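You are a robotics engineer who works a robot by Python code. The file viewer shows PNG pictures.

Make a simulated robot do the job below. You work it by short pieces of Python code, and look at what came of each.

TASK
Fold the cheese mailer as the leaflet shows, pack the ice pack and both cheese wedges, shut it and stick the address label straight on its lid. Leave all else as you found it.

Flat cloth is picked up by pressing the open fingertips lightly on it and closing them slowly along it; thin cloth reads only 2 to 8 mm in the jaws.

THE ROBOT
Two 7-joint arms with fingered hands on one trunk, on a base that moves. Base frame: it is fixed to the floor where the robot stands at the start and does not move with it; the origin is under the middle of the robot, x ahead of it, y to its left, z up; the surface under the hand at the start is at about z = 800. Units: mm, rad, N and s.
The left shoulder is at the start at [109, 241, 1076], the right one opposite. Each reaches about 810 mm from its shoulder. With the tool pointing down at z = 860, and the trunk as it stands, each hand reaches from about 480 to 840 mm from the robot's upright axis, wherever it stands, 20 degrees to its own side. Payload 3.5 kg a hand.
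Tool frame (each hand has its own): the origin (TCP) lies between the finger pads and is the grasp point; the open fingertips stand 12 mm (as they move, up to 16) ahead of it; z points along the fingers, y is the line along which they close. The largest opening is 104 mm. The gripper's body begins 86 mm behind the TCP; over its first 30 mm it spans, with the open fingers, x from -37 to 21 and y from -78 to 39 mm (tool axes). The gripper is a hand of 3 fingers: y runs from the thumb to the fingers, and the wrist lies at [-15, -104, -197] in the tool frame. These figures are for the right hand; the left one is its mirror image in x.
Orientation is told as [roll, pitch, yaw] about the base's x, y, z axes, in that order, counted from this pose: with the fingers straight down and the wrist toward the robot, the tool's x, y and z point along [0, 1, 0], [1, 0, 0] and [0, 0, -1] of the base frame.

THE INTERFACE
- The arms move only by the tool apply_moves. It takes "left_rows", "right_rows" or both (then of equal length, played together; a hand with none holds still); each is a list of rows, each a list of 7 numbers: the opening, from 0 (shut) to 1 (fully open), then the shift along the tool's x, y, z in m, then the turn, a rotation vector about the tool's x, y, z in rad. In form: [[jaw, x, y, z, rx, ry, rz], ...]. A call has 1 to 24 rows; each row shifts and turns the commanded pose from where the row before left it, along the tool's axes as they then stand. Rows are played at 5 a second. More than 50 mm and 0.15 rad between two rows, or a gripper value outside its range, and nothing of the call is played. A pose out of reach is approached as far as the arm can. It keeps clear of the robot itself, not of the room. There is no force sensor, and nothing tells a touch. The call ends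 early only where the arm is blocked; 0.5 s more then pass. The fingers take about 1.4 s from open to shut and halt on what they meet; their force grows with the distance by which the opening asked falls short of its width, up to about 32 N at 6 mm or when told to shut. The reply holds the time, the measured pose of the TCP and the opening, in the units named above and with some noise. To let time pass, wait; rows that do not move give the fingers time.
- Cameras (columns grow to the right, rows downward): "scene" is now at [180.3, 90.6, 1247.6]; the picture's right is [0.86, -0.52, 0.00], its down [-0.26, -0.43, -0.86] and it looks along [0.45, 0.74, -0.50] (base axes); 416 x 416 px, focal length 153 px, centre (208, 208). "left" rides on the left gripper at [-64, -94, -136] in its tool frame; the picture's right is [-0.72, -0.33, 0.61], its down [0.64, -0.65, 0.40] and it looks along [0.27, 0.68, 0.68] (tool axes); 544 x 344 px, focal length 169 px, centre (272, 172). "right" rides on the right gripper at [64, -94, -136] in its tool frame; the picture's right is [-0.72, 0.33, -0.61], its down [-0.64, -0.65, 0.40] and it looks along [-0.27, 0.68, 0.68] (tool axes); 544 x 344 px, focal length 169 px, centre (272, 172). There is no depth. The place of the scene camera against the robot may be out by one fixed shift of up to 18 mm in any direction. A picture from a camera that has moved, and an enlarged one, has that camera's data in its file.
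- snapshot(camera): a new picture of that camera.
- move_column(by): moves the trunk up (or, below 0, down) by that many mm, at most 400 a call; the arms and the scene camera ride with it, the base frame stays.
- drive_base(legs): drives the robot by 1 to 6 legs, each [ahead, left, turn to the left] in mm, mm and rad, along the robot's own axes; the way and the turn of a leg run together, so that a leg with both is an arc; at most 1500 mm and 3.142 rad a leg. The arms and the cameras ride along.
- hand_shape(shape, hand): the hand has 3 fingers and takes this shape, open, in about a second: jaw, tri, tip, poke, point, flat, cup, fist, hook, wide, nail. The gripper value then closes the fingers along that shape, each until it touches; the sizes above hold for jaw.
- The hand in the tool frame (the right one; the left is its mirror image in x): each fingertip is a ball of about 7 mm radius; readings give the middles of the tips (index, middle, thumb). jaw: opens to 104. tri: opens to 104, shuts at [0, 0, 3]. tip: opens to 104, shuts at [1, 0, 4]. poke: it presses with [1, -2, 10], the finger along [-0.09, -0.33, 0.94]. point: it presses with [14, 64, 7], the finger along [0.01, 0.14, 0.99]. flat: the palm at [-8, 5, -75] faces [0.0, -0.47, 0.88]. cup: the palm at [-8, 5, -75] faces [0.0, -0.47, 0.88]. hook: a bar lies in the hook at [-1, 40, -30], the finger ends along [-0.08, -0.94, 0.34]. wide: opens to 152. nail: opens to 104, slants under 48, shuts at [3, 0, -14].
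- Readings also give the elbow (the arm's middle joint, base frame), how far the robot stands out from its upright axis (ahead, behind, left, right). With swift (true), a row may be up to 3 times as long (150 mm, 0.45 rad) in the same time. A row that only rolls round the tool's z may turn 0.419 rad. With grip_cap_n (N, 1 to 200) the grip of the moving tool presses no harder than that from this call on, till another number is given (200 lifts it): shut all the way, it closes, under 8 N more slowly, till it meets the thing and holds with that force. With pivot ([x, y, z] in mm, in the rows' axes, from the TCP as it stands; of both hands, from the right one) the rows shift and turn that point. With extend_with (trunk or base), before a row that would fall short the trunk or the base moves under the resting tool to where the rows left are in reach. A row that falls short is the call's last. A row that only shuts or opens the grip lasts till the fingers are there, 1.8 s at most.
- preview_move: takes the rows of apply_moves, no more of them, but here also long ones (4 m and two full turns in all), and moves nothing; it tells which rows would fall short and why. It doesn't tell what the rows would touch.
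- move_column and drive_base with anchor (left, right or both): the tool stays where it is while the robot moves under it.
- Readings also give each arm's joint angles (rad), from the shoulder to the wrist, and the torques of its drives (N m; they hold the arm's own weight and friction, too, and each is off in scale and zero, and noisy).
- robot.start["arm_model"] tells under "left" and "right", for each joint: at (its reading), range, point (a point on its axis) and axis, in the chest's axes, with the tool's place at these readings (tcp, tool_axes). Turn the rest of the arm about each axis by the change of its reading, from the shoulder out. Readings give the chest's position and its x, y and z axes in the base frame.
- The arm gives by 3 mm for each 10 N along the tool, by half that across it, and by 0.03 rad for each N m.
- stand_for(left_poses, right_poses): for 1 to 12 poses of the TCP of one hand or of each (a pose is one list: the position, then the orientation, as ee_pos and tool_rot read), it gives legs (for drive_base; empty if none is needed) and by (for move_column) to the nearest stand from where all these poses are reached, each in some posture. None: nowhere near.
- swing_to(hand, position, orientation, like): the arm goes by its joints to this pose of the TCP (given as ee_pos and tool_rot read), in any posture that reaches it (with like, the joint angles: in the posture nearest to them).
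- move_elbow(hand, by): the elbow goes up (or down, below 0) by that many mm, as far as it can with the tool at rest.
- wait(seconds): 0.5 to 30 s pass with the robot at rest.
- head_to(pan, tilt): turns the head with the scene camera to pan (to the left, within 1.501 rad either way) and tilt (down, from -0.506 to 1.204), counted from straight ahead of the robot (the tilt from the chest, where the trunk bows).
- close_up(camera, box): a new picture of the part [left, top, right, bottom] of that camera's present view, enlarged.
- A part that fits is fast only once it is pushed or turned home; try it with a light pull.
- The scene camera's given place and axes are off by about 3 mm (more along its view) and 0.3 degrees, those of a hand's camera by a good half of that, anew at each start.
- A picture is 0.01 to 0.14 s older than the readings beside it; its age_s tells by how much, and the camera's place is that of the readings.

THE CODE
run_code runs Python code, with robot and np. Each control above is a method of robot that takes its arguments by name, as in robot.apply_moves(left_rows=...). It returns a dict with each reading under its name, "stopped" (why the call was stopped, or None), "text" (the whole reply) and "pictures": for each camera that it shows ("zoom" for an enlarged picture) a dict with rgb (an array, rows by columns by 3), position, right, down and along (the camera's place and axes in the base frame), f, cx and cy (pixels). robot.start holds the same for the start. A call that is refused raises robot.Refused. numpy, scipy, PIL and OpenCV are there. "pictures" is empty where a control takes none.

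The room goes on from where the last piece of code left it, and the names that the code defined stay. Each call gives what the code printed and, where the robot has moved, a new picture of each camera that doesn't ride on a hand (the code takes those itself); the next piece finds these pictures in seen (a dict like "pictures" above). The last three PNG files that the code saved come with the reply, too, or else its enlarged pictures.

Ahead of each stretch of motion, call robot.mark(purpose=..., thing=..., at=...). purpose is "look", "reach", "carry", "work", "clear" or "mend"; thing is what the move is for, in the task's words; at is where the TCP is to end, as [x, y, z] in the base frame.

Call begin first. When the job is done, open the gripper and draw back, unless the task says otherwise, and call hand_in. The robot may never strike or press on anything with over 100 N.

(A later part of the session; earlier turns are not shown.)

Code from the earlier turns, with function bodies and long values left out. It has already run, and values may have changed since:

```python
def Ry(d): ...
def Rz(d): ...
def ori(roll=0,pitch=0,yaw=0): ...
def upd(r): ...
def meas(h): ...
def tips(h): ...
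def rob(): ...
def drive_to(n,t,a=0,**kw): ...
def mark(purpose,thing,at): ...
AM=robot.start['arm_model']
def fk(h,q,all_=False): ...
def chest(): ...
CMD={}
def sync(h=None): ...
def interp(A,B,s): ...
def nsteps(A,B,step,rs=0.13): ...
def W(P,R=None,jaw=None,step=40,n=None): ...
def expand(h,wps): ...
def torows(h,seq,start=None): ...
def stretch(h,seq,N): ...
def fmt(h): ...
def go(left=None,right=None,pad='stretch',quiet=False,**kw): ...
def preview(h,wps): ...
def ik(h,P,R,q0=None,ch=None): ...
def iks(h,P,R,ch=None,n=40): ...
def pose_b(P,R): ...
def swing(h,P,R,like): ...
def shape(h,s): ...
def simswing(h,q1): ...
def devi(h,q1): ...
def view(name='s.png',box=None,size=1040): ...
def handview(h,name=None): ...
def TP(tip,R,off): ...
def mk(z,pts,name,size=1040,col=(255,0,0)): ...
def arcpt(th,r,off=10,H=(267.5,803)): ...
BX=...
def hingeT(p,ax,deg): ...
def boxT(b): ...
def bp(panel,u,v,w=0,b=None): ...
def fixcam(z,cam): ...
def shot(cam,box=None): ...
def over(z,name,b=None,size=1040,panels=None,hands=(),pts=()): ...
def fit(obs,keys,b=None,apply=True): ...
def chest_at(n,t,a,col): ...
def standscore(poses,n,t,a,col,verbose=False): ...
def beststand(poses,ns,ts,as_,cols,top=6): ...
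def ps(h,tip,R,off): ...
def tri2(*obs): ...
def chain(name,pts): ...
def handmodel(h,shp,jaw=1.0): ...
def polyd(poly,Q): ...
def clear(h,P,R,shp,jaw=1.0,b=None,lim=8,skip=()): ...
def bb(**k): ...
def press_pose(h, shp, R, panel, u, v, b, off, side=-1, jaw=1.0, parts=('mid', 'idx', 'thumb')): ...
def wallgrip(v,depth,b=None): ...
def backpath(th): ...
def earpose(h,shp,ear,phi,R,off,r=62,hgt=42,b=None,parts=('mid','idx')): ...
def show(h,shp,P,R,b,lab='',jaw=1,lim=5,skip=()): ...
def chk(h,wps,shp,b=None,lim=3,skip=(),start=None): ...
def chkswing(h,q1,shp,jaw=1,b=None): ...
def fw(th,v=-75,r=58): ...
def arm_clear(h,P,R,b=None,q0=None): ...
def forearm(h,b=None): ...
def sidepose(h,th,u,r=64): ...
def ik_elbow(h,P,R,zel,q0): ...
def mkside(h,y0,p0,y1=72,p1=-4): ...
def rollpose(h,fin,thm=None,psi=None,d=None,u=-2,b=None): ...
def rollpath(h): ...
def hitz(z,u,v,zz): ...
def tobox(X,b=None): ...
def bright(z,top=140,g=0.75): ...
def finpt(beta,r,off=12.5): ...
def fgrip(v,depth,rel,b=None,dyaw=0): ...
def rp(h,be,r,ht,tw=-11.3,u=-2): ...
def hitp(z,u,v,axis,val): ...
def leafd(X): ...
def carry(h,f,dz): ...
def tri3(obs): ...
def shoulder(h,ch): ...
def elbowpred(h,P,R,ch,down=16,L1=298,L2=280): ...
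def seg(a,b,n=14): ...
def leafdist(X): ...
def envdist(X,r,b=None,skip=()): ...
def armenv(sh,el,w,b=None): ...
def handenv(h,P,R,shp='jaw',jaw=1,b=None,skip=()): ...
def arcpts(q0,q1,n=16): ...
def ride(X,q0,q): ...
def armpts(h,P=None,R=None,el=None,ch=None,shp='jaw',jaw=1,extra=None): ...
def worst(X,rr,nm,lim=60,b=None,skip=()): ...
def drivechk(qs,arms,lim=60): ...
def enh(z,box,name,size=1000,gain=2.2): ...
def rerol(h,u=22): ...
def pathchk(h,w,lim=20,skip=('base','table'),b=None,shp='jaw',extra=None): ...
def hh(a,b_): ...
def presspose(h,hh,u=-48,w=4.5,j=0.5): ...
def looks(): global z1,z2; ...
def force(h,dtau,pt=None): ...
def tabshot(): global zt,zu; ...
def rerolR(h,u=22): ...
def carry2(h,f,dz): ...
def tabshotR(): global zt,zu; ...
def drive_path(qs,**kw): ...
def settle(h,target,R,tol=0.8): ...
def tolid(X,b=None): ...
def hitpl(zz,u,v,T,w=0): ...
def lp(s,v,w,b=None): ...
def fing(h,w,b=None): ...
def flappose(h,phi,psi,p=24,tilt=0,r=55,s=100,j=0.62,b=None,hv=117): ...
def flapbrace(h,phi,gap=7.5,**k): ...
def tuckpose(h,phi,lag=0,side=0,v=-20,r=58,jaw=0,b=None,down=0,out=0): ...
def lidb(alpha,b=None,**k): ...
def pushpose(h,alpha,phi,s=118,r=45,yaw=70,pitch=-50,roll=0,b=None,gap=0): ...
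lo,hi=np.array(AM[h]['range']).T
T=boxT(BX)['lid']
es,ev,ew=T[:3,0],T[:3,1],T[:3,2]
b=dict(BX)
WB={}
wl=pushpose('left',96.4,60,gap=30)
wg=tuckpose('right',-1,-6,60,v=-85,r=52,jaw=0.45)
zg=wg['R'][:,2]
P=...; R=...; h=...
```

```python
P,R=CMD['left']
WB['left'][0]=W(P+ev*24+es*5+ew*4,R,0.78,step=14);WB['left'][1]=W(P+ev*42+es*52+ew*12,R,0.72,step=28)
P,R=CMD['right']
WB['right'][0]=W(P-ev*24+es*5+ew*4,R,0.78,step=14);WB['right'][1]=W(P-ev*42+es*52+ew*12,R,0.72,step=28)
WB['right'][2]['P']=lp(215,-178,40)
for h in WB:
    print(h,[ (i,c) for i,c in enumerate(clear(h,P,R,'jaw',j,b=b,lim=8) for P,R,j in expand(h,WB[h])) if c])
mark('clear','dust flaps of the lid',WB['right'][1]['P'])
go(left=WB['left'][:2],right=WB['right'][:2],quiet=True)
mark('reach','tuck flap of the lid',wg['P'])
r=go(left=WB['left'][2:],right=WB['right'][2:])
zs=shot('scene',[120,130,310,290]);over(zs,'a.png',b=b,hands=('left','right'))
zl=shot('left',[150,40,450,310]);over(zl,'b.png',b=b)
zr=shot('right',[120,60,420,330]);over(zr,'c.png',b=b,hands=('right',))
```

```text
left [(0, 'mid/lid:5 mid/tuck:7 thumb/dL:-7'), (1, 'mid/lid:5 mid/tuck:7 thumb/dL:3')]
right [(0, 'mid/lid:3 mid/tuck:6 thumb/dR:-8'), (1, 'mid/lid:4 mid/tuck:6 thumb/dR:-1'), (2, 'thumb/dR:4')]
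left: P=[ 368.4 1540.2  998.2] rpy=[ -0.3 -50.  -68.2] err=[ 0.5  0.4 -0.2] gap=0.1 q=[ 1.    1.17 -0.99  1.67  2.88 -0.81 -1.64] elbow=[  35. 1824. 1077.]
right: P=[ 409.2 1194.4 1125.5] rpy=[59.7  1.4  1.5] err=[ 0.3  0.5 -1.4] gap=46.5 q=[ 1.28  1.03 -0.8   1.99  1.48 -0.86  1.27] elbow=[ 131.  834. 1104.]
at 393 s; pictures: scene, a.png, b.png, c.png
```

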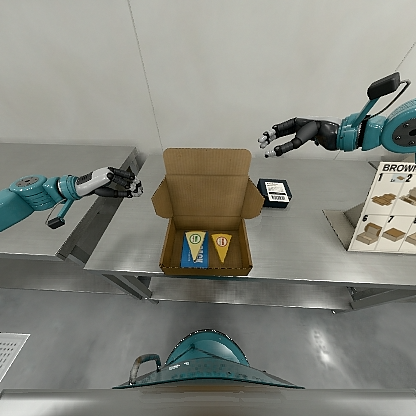

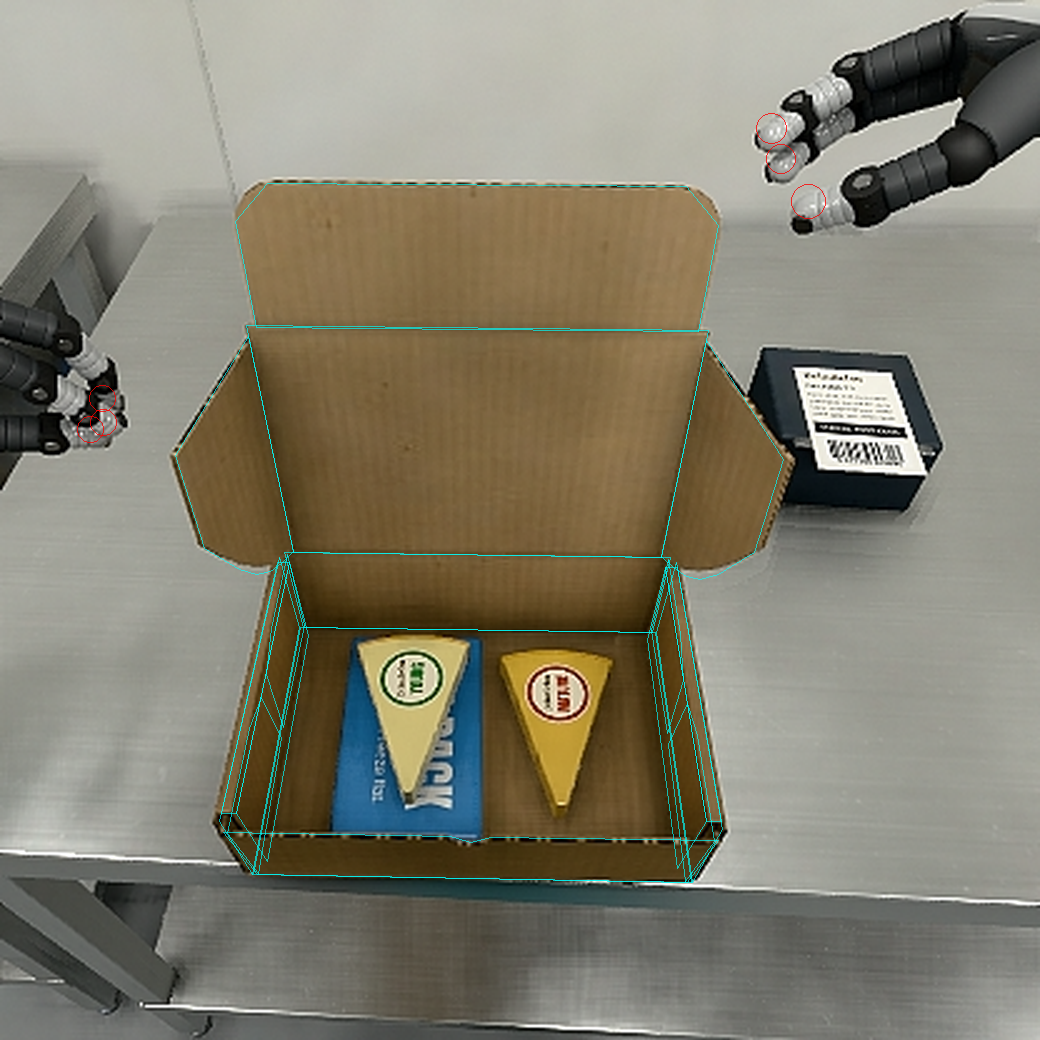

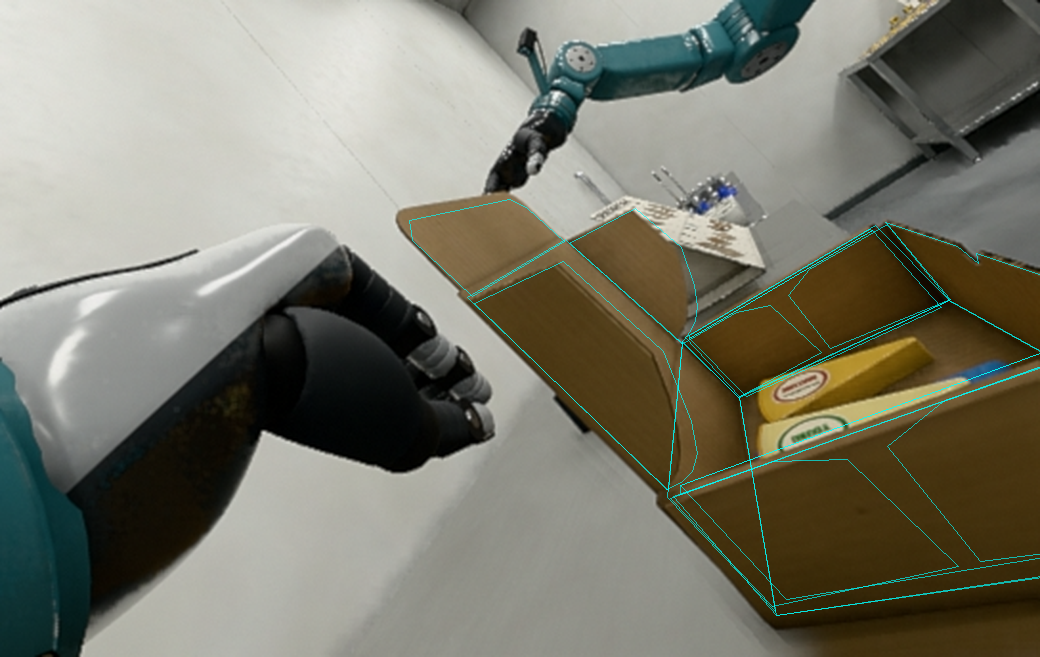

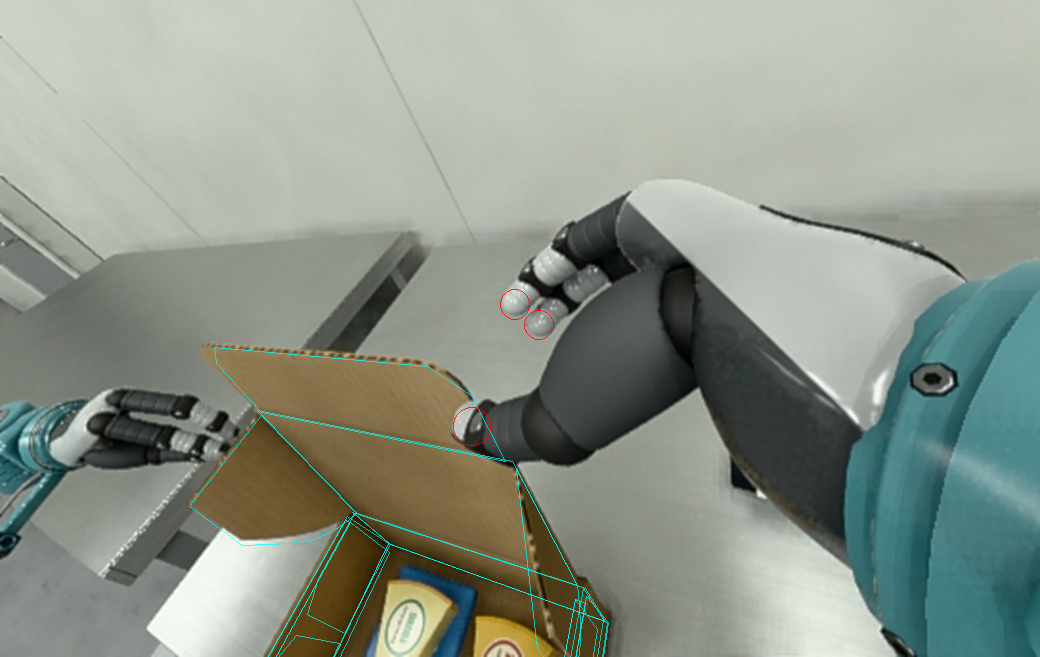

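```python
BX.update(dL=69,dR=62,lid=-3.2)
wg=tuckpose('right',-1,-6,60,v=-85,r=53,jaw=0.28)
wg['step']=22
r=go(right=[wg],quiet=True)
r=go(right=[W(None,None,0.0)],grip_cap_n=25)
zs=shot('scene',[190,120,290,220]);over(zs,'a.png',hands=('right',))
zr=shot('right',[190,110,370,290]);over(zr,'c.png',hands=('right',))
print([tolid(x) for x in tips('right')])
```

```text
right: P=[ 409.7 1249.7 1096.7] rpy=[59.8  1.4  1.5] err=[ 1.9  2.2 -0.1] gap=0.1 q=[ 1.25  0.9  -0.87  2.03  1.23 -0.84  1.45] elbow=[ 160.  859. 1083.]
[array([381.6, -80.7, -11. ]), array([369.4, -86.9, -10.4]), array([378. , -84.2,   1.1])]
at 398 s; pictures: scene, a.png, c.png
```

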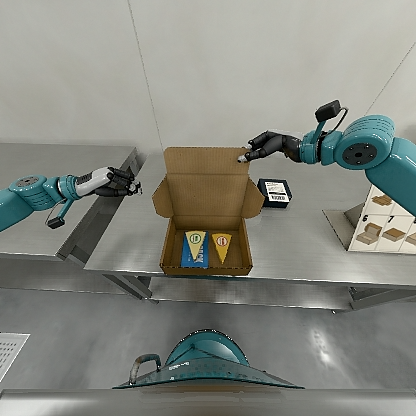

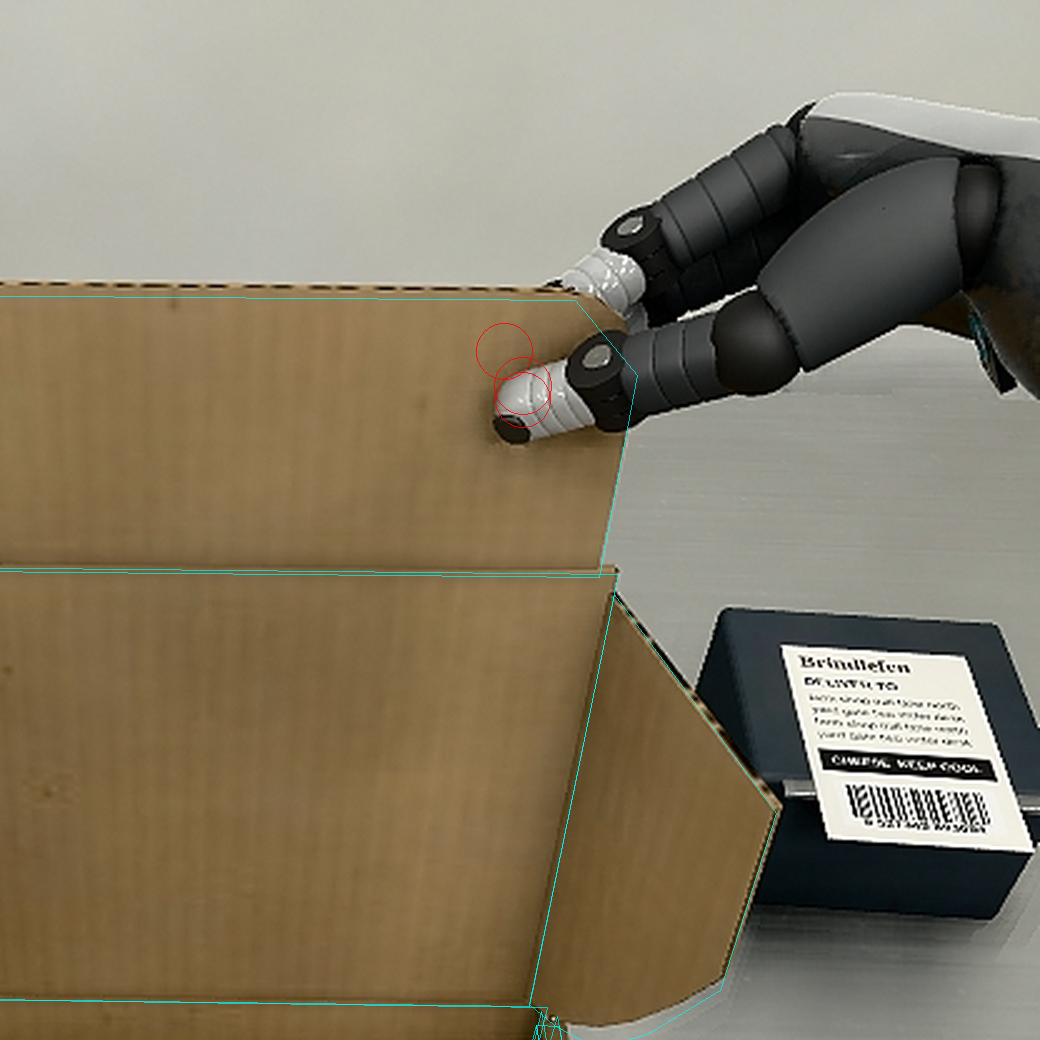

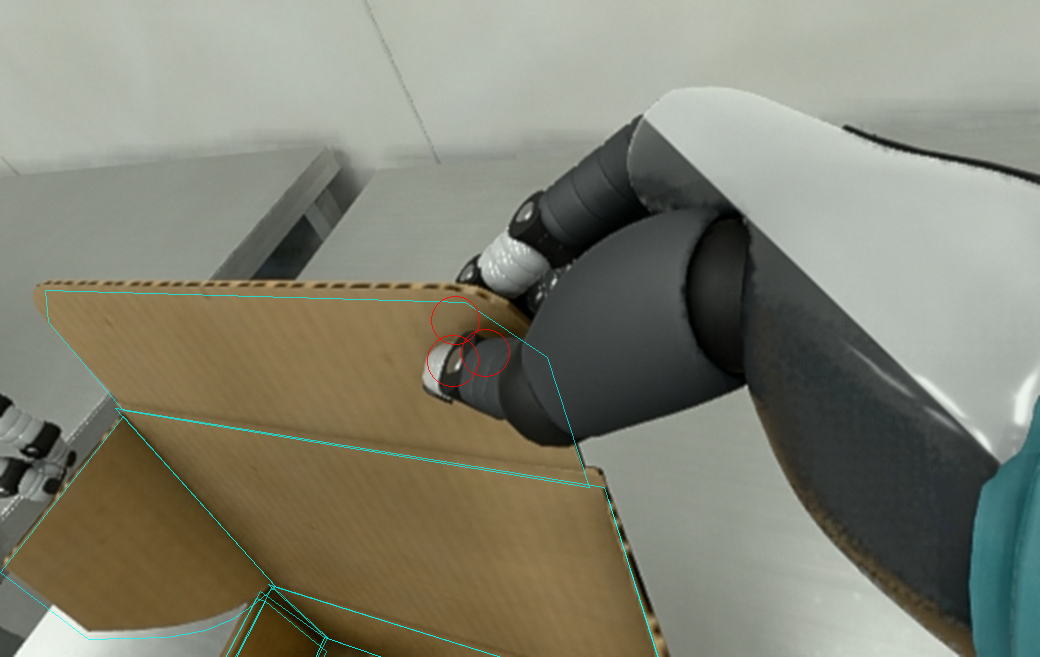

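```python
SEQ=[(8,-16,1),(18,-18,3),(31,-14,4),(45,-8,4),(60,-3,4),(75,2,4),(90,6,4)]
WT=[tuckpose('right',phi,lag,60,v=-85,r=53,down=dn) for phi,lag,dn in SEQ]
pathchk('right',WT,lim=15,skip=('base','table','tuck'))
mark('work','tuck flap of the lid',WT[-1]['P'])
r=go(right=WT[:4])
b=dict(BX);b.update(tuck=45)
zs=shot('scene',[120,130,310,290]);over(zs,'a.png',b=b,hands=('right',))
zl=shot('left',[150,40,450,310]);over(zl,'b.png',b=b)
zr=shot('right',[120,60,420,330]);over(zr,'c.png',b=b,hands=('right',))
```

```text
right 15 {}
right every row is in reach
right fingertips at the last pose, as now bent (base frame): [[-29.0, 1300.0, 1053.0], [-13.0, 1297.0, 1049.0], [-26.0, 1297.0, 1040.0]]
right: P=[ 363.1 1247.1 1089.2] rpy=[ 60.2 -47.    1.8] err=[-3.3  0.8  6.4] gap=0.1 q=[ 0.59  0.89 -0.57  2.28  0.26 -0.26  1.4 ] elbow=[ 72. 854. 988.]
at 404 s; pictures: scene, a.png, b.png, c.png
```

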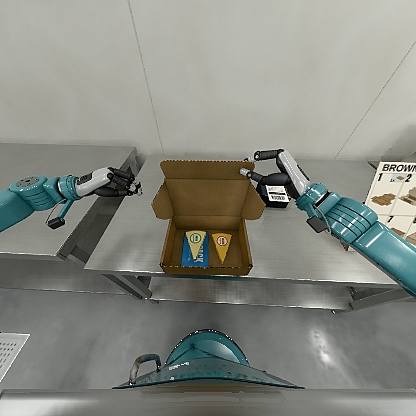

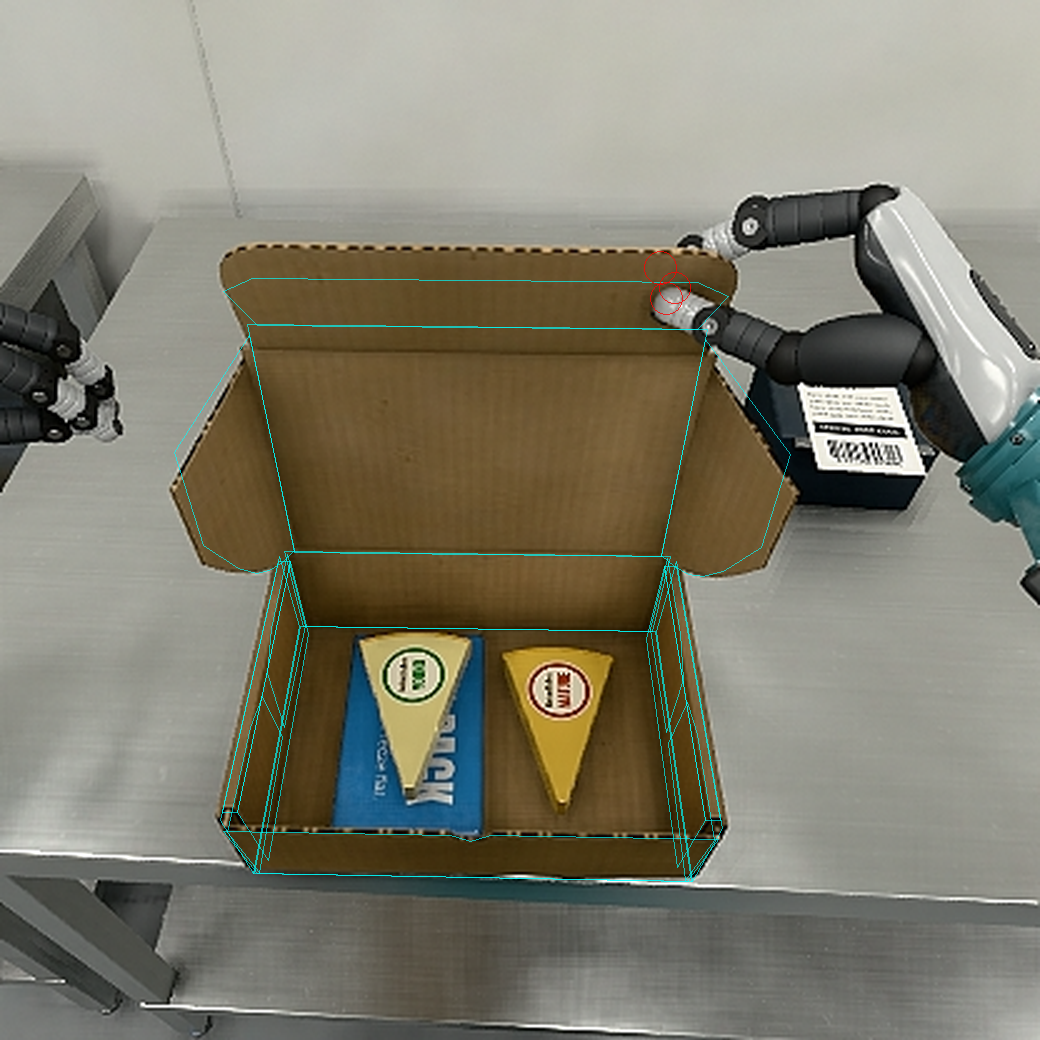

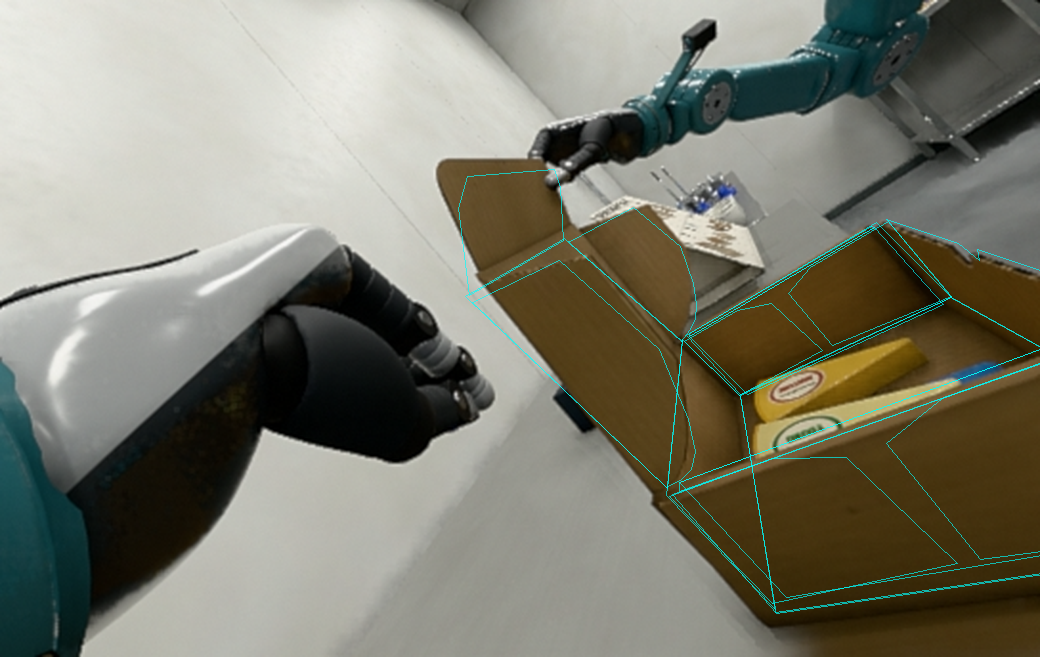

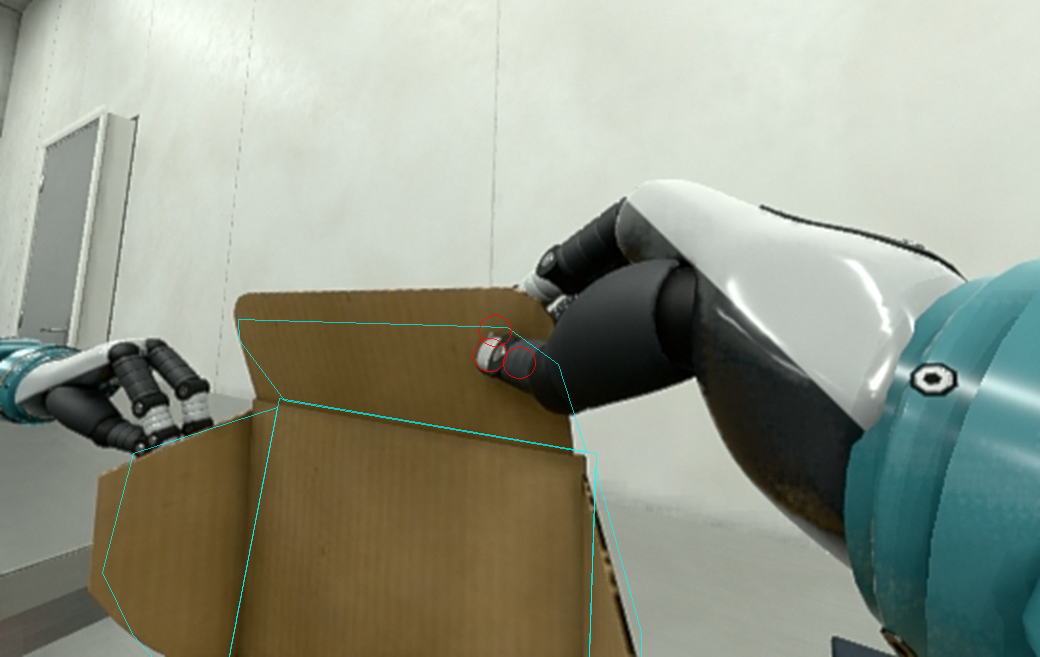

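```python
obs=[(zs,'front',(-163,123),(221,828)),(zs,'front',(-163,-123),(724,833)),(zs,'base',(-84,125),(250,872)),(zs,'base',(-84,-125),(696,878)),
(zs,'dL',(295,188),(174,489)),(zs,'dR',(295,-188),(793,494)),(zs,'dL',(233,188),(204,563)),(zs,'dR',(233,-188),(763,567)),
(zs,'tuck',(400,94),(245,248)),(zs,'tuck',(400,-94),(715,255)),(zs,'lid',(326,117),(244,347)),(zs,'lid',(326,-117),(714,354)),
(zr,'tuck',(400,94),(250,294)),(zr,'lid',(326,-117),(585,456)),(zr,'dL',(295,188),(100,476)),(zl,'lid',(326,117),(478,274)),(zl,'dR',(295,-188),(648,205))]
fit(obs,['n','t','yaw','lid','dL','dR','tuck'],b=b,apply=True)
def totuck(X,b=None): T=boxT(b or BX)['tuck'];return ((np.array(X)-T[:3,3])@T[:3,:3]).round(1)
print([totuck(x)-[325,0,0] for x in tips('right')])
over(zs,'a.png',hands=('right',));over(zr,'c.png',hands=('right',))
```

```text
{'n': 290.2, 't': 1331.1, 'yaw': 1.8, 'lid': 3.8, 'dL': 69.1, 'dR': 62.3, 'tuck': 19.3} resid mm [ 2.7 -0.3 -2.3  1.4  3.5 -1.1 -2.2 -0.1 -0.5 -1.9  1.1 -3.2  0.9  1.1
 -0.5  0.2  1.4 -1.1 -3.8 -2.2 -1.2 -1.2  1.1 -2.2 -2.8  1.2  0.2  2.9
 -0.9 -0.7  3.   1.9  2.4 -2.9]
[array([ 55.9, -79.5,  -5.6]), array([ 40.8, -89. ,  -6.5]), array([ 49.6, -82.5,   5.8])]
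at 404 s; pictures: a.png, c.png
```

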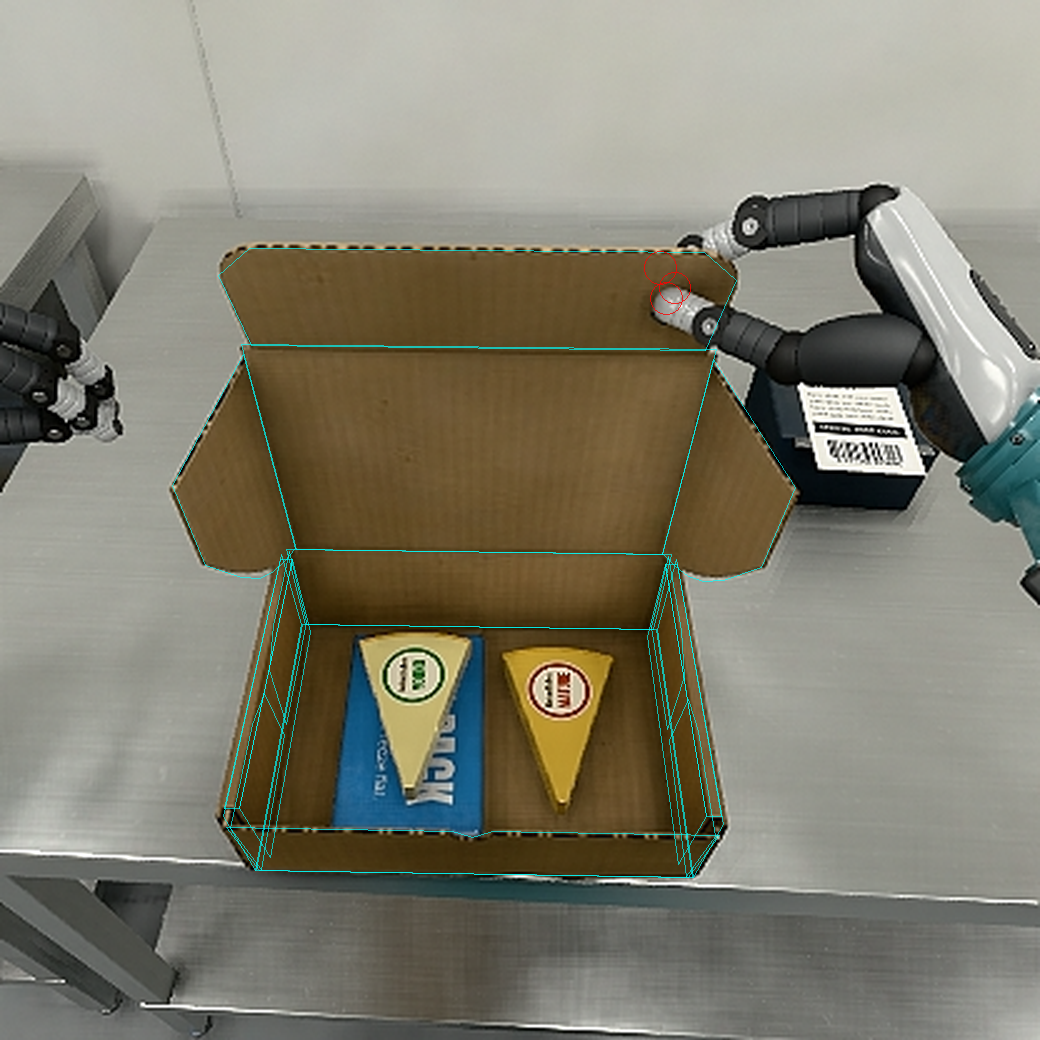

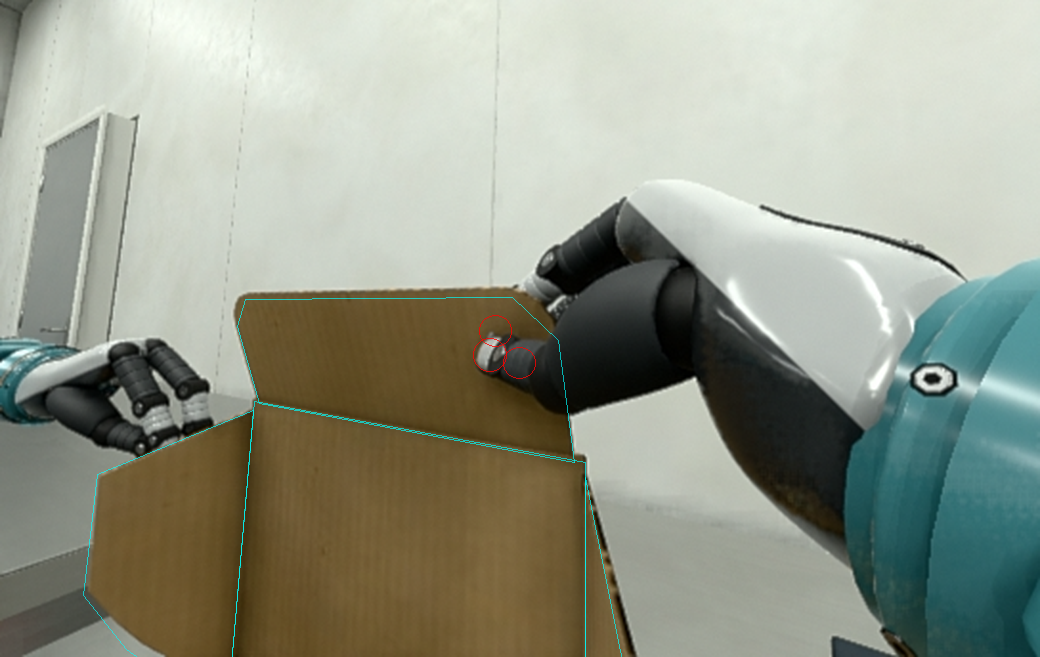

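```python
b=dict(BX);b.update(lid=0)
SEQ=[(48,-8,7),(60,-4,7),(72,0,7),(84,2,7)]
WT=[tuckpose('right',phi,lag,60,v=-84,r=48,down=dn,b=b) for phi,lag,dn in SEQ]
print([w['P'].round(1) for w in WT],CMD['right'][0].round(1))
pathchk('right',WT,lim=15,skip=('base','table','tuck'))
r=go(right=WT)
b.update(tuck=80)
zs=shot('scene',[120,130,310,290]);over(zs,'a.png',b=b,hands=('right',))
zl=shot('left',[150,40,450,310]);over(zl,'b.png',b=b)
zr=shot('right',[120,60,420,330]);over(zr,'c.png',b=b,hands=('right',))
```

```text
[array([ 358.8, 1246.2, 1073.3]), array([ 352.2, 1246. , 1065.7]), array([ 347.4, 1245.8, 1056.8]), array([ 344.4, 1245.7, 1047. ])] [ 366.3 1246.3 1082.8]
right 7 {'thumb/dR': (8, 6)}
right every row is in reach
right fingertips at the last pose, as now bent (base frame): [[-29.0, 1301.0, 1056.0], [-15.0, 1295.0, 1049.0], [-29.0, 1296.0, 1043.0]]
right: P=[ 341.9 1244.9 1049.3] rpy=[ 61.  -79.1   0.6] err=[-2.5 -0.8  2.3] gap=0.1 q=[ 0.26  0.6  -0.39  2.06 -0.16  0.39  1.11] elbow=[ 16. 913. 906.]
at 409 s; pictures: scene, a.png, b.png, c.png
```

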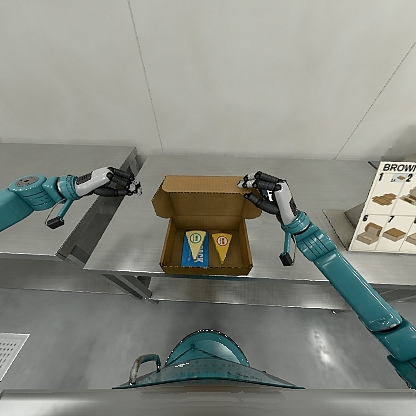

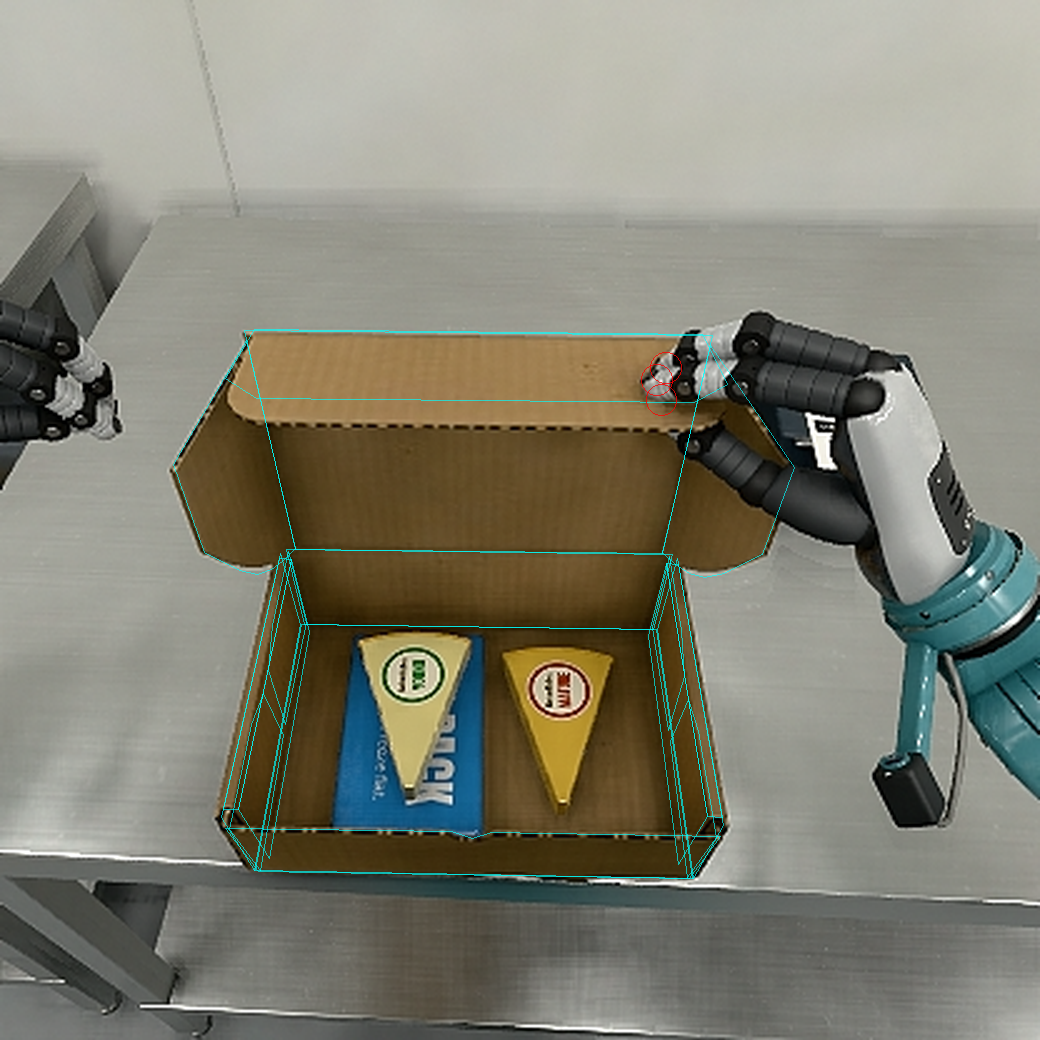

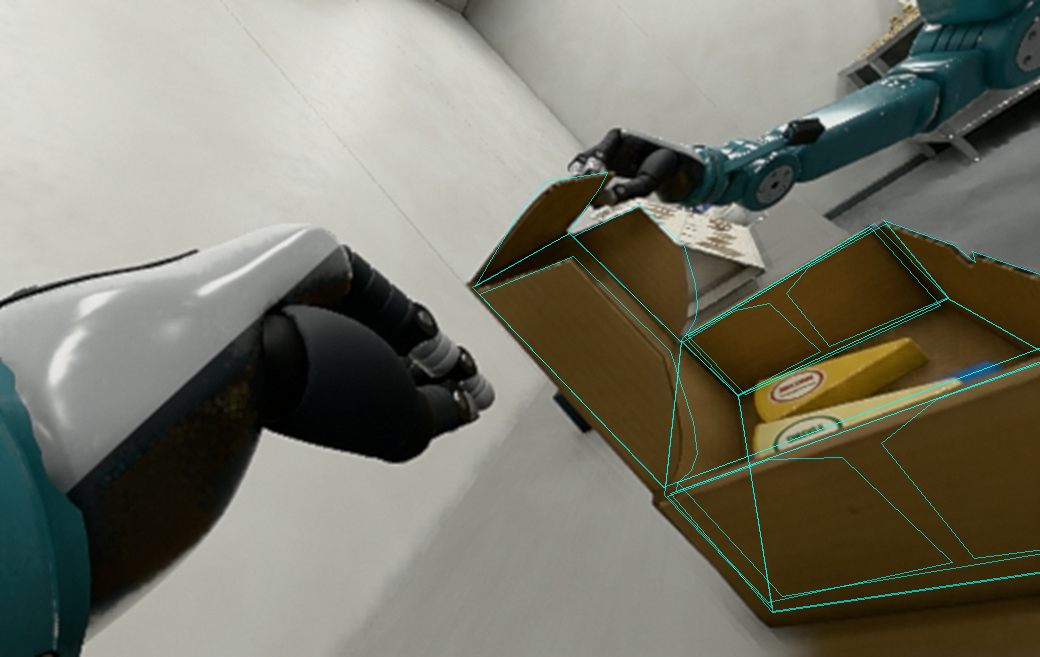

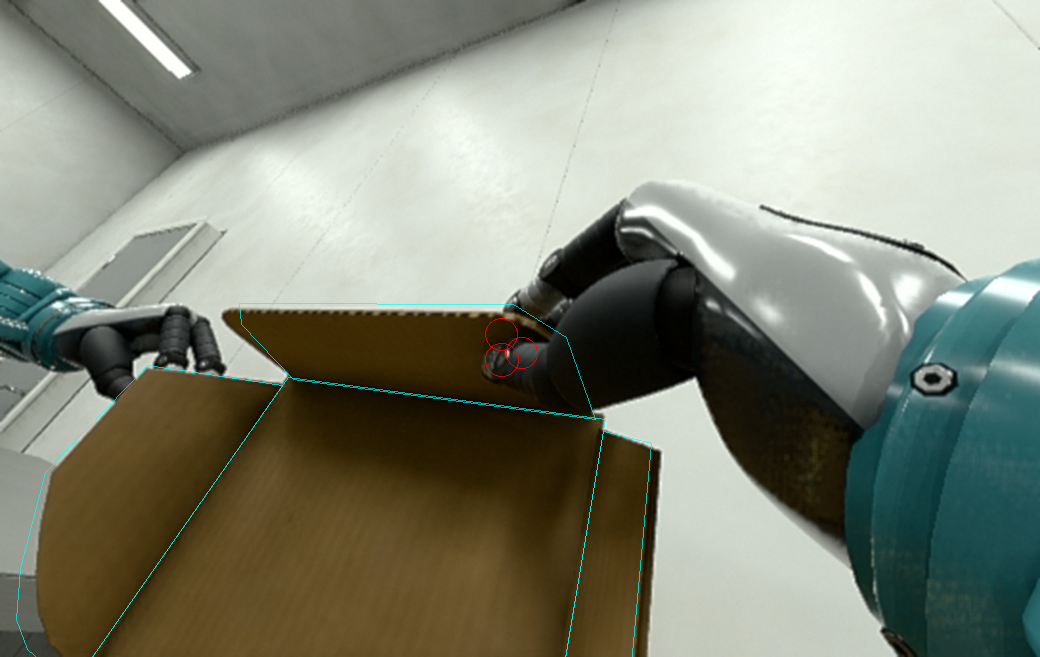

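```python
obs=[(zs,'front',(-163,123),(221,828)),(zs,'front',(-163,-123),(724,833)),(zs,'base',(-84,125),(250,872)),(zs,'base',(-84,-125),(696,878)),
(zs,'dL',(295,188),(174,472)),(zs,'dL',(233,188),(204,553)),(zs,'dR',(233,-188),(765,556)),
(zs,'tuck',(400,94),(256,424)),(zs,'lid',(326,117),(246,332)),
(zr,'tuck',(400,94),(238,315)),(zr,'lid',(326,-117),(601,416)),(zr,'dL',(295,188),(148,368)),(zl,'lid',(326,117),(474,286)),(zl,'dR',(295,-188),(638,208))]
fit(obs,['n','t','yaw','lid','dL','dR','tuck'],b=b,apply=True)
print([totuck(x)-[325,0,0] for x in tips('right')])
T=boxT(BX)['lid'];es,ev,ew=T[:3,0],T[:3,1],T[:3,2]
w1=tuckpose('right',93,6,60,v=-84,r=48,down=6)
wp=pushpose('right',93.5,58,gap=16)
P,R=w1['P'],w1['R']
WC=[w1,W(P+es*27,R,0.38,step=10),W(P+es*33-ev*62+ew*4,R,0.38,step=25),W(P+es*5-ev*108-ew*2,interp((P,R),(wp['P'],wp['R']),0.6)[1],0.1,step=25),W(wp['P'],wp['R'],0,step=20)]
b=dict(BX);b.update(tuck=62)
for i,(P,R,j) in enumerate(expand('right',WC)): print(i,tolid(P),round(j,2),clear('right',P,R,'jaw',j,b=b,lim=9))
preview('right',WC);
```

```text
{'n': 290.4, 't': 1331.2, 'yaw': 2.0, 'lid': -0.1, 'dL': 69.6, 'dR': 60.5, 'tuck': 86.0} resid mm [ 2.2  0.3 -1.8  1.1  3.1 -0.4 -1.8 -0.4  0.2 -3.3  0.5  0.1  0.3 -2.
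  0.8 -3.8 -1.1 -0.8 -6.7 -2.8  1.9  1.8 -0.1 -1.7 -0.9  1.3  1.6 -1.5]
[array([ 54.3, -81.2,  -6.6]), array([ 42.7, -87.1,  -5.6]), array([ 52.4, -85.1,   5.2])]
0 [318.8 -87.   48. ] 0.0 mid/tuck:3
1 [327.8 -87.   48. ] 0.13 mid/tuck:-8 idx/tuck:-2
2 [336.8 -87.   48. ] 0.25 mid/tuck:0 idx/tuck:-6
3 [345.8 -87.   48. ] 0.38 idx/tuck:8
4 [ 347.8 -107.7   49.4] 0.38 
5 [ 349.8 -128.4   50.7] 0.38 
6 [ 351.8 -149.    52. ] 0.38 
7 [ 344.8 -160.5   50.5] 0.31 
8 [ 337.8 -172.    49. ] 0.24 
9 [ 330.8 -183.5   47.5] 0.17 
10 [ 323.8 -195.    46. ] 0.1 
11 [ 308.7 -187.4   37.8] 0.07 
12 [ 293.5 -179.7   29.6] 0.03 
13 [ 278.4 -172.1   21.4] -0.0 
right every row is in reach
right fingertips at the last pose, as now bent (base frame): [[18.0, 1229.0, 1000.0], [34.0, 1231.0, 1001.0], [22.0, 1220.0, 993.0]]
at 411 s; pictures: scene
```

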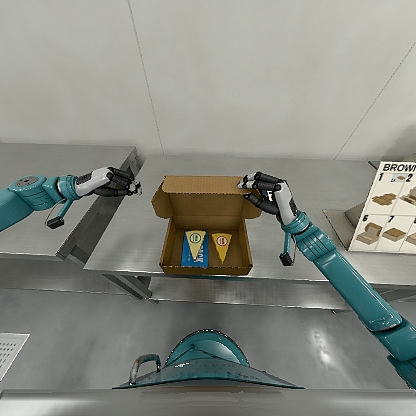

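```python
go(right=WC[:1],quiet=True)
mark('clear','tuck flap of the lid',WC[2]['P'])
WC[1]['n']=4
go(right=WC[1:3],quiet=True)
mark('reach','dust flaps of the lid',wp['P'])
wpl=pushpose('left',93.5,66,gap=16)
r=go(right=WC[3:],left=[W(wpl['P'],wpl['R'],0)],grip_cap_n=200)
b=dict(BX);b.update(tuck=60)
zs=shot('scene',[120,130,310,290]);over(zs,'a.png',b=b,hands=('right','left'))
zl=shot('left',[150,40,450,310]);over(zl,'b.png',b=b,hands=('left',))
zr=shot('right',[94,40,394,310]);over(zr,'c.png',b=b,hands=('right',))
```

```text
left: P=[ 352.5 1501.9  998.9] rpy=[ -0.3 -49.9 -68.1] err=[-0.6  0.2  0.2] gap=0.1 q=[ 0.81  1.11 -0.77  1.82  2.66 -0.7  -1.47] elbow=[  32. 1821. 1053.]
right: P=[ 373.5 1161.6  997.1] rpy=[  0.2 -50.   71.6] err=[ 2.4 -0.2 -1.2] gap=0.1 q=[ 0.79  1.12 -0.76  1.84 -0.48  0.65  1.67] elbow=[  77.  816. 1049.]
at 420 s; pictures: scene, a.png, b.png, c.png
```

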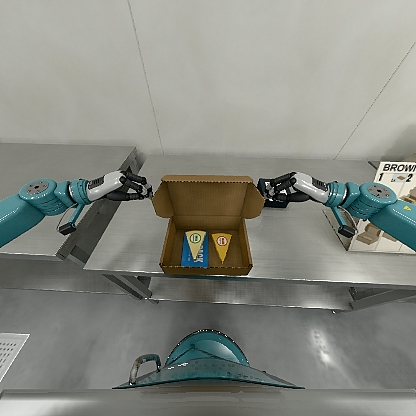

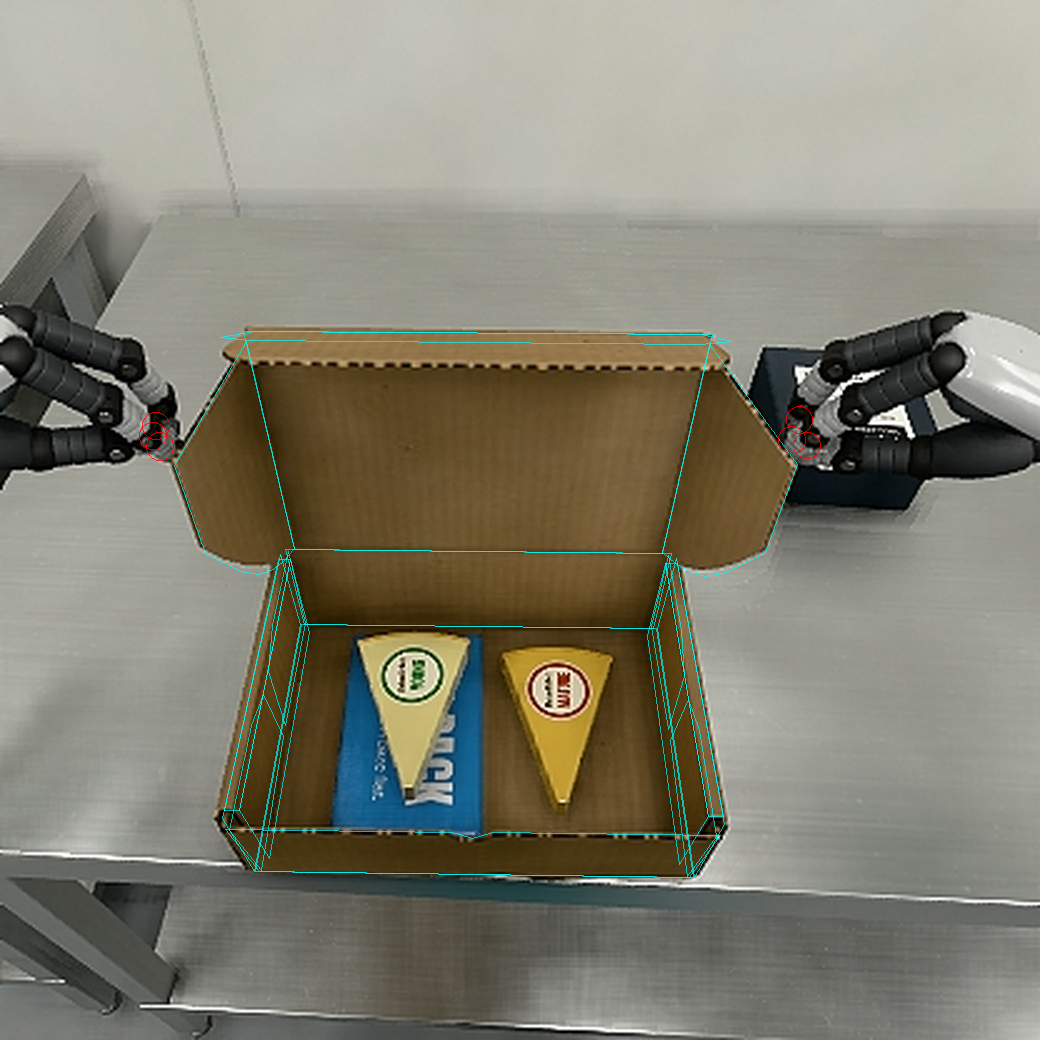

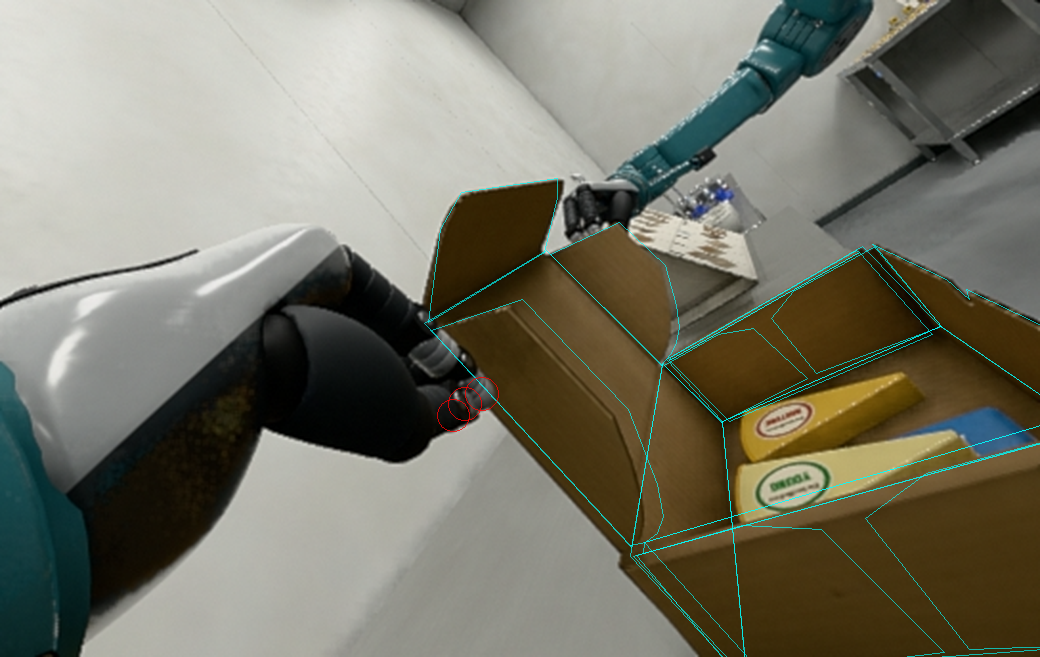

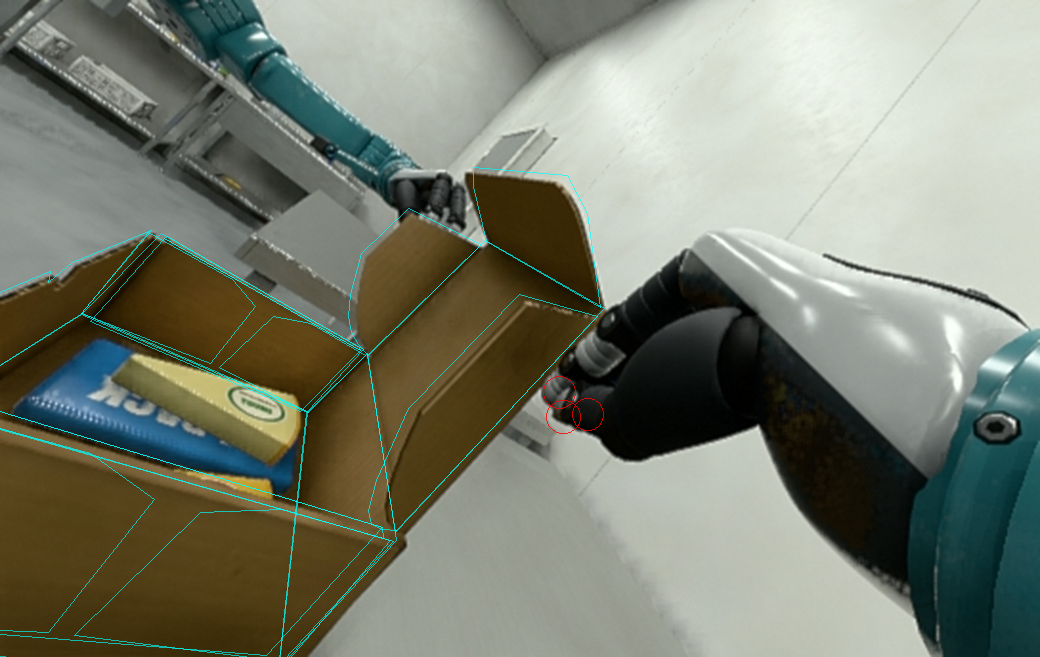

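```python
BX.update(tuck=68,lid=-1)
SQ={'left':[(94.5,70),(94,78),(93,88),(90,97),(86,100)],'right':[(94.5,62),(94,76),(93,88),(90,97),(86,100)]}
WP={h:[dict(pushpose(h,al,ph),step=10,n=(2 if i==0 else 1)) for i,(al,ph) in enumerate(SQ[h])] for h in SQ}
for h in WP: preview(h,WP[h]+[pushpose(h,60,98),pushpose(h,35,96)])
mark('work','lid with its dust flaps',pushpose('left',36,96)['P'])
r=go(left=WP['left'],right=WP['right'])
b=lidb(86,dL=96,dR=96)
zs=shot('scene',[120,130,310,290]);over(zs,'a.png',b=b,hands=('right','left'))
zl=shot('left',[150,40,450,310]);over(zl,'b.png',b=b,hands=('left',))
zr=shot('right',[94,40,394,310]);over(zr,'c.png',b=b,hands=('right',))
for h in ('left','right'): print([tolid(x,b) for x in tips(h)])
```

```text
left every row is in reach
left fingertips at the last pose, as now bent (base frame): [[-176.0, 1466.0, 908.0], [-164.0, 1476.0, 908.0], [-172.0, 1474.0, 910.0]]
right every row is in reach
right fingertips at the last pose, as now bent (base frame): [[-97.0, 1231.0, 908.0], [-81.0, 1228.0, 907.0], [-90.0, 1227.0, 907.0]]
left: P=[ 325.3 1461.7  992.7] rpy=[ -0.2 -50.  -68.2] err=[ 1.7  1.1 -0.9] gap=0.1 q=[ 0.68  1.08 -0.68  1.99  2.49 -0.57 -1.35] elbow=[  19. 1813. 1033.]
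right: P=[ 334.3 1206.5  993.3] rpy=[  0.1 -49.8  71.9] err=[ 1.7  2.1 -0.3] gap=0.1 q=[ 0.75  1.13 -0.81  2.04 -0.53  0.46  1.7 ] elbow=[  68.  811. 1052.]
[array([276. , 124.8,  45.7]), array([275.8, 129.8,  30.6]), array([277.8, 128.9,  39.8])]
[array([ 277.4, -119. ,   45.9]), array([ 276.2, -126.9,   32.7]), array([ 277. , -125.5,   41.3])]
at 426 s; pictures: scene, a.png, b.png, c.png
```

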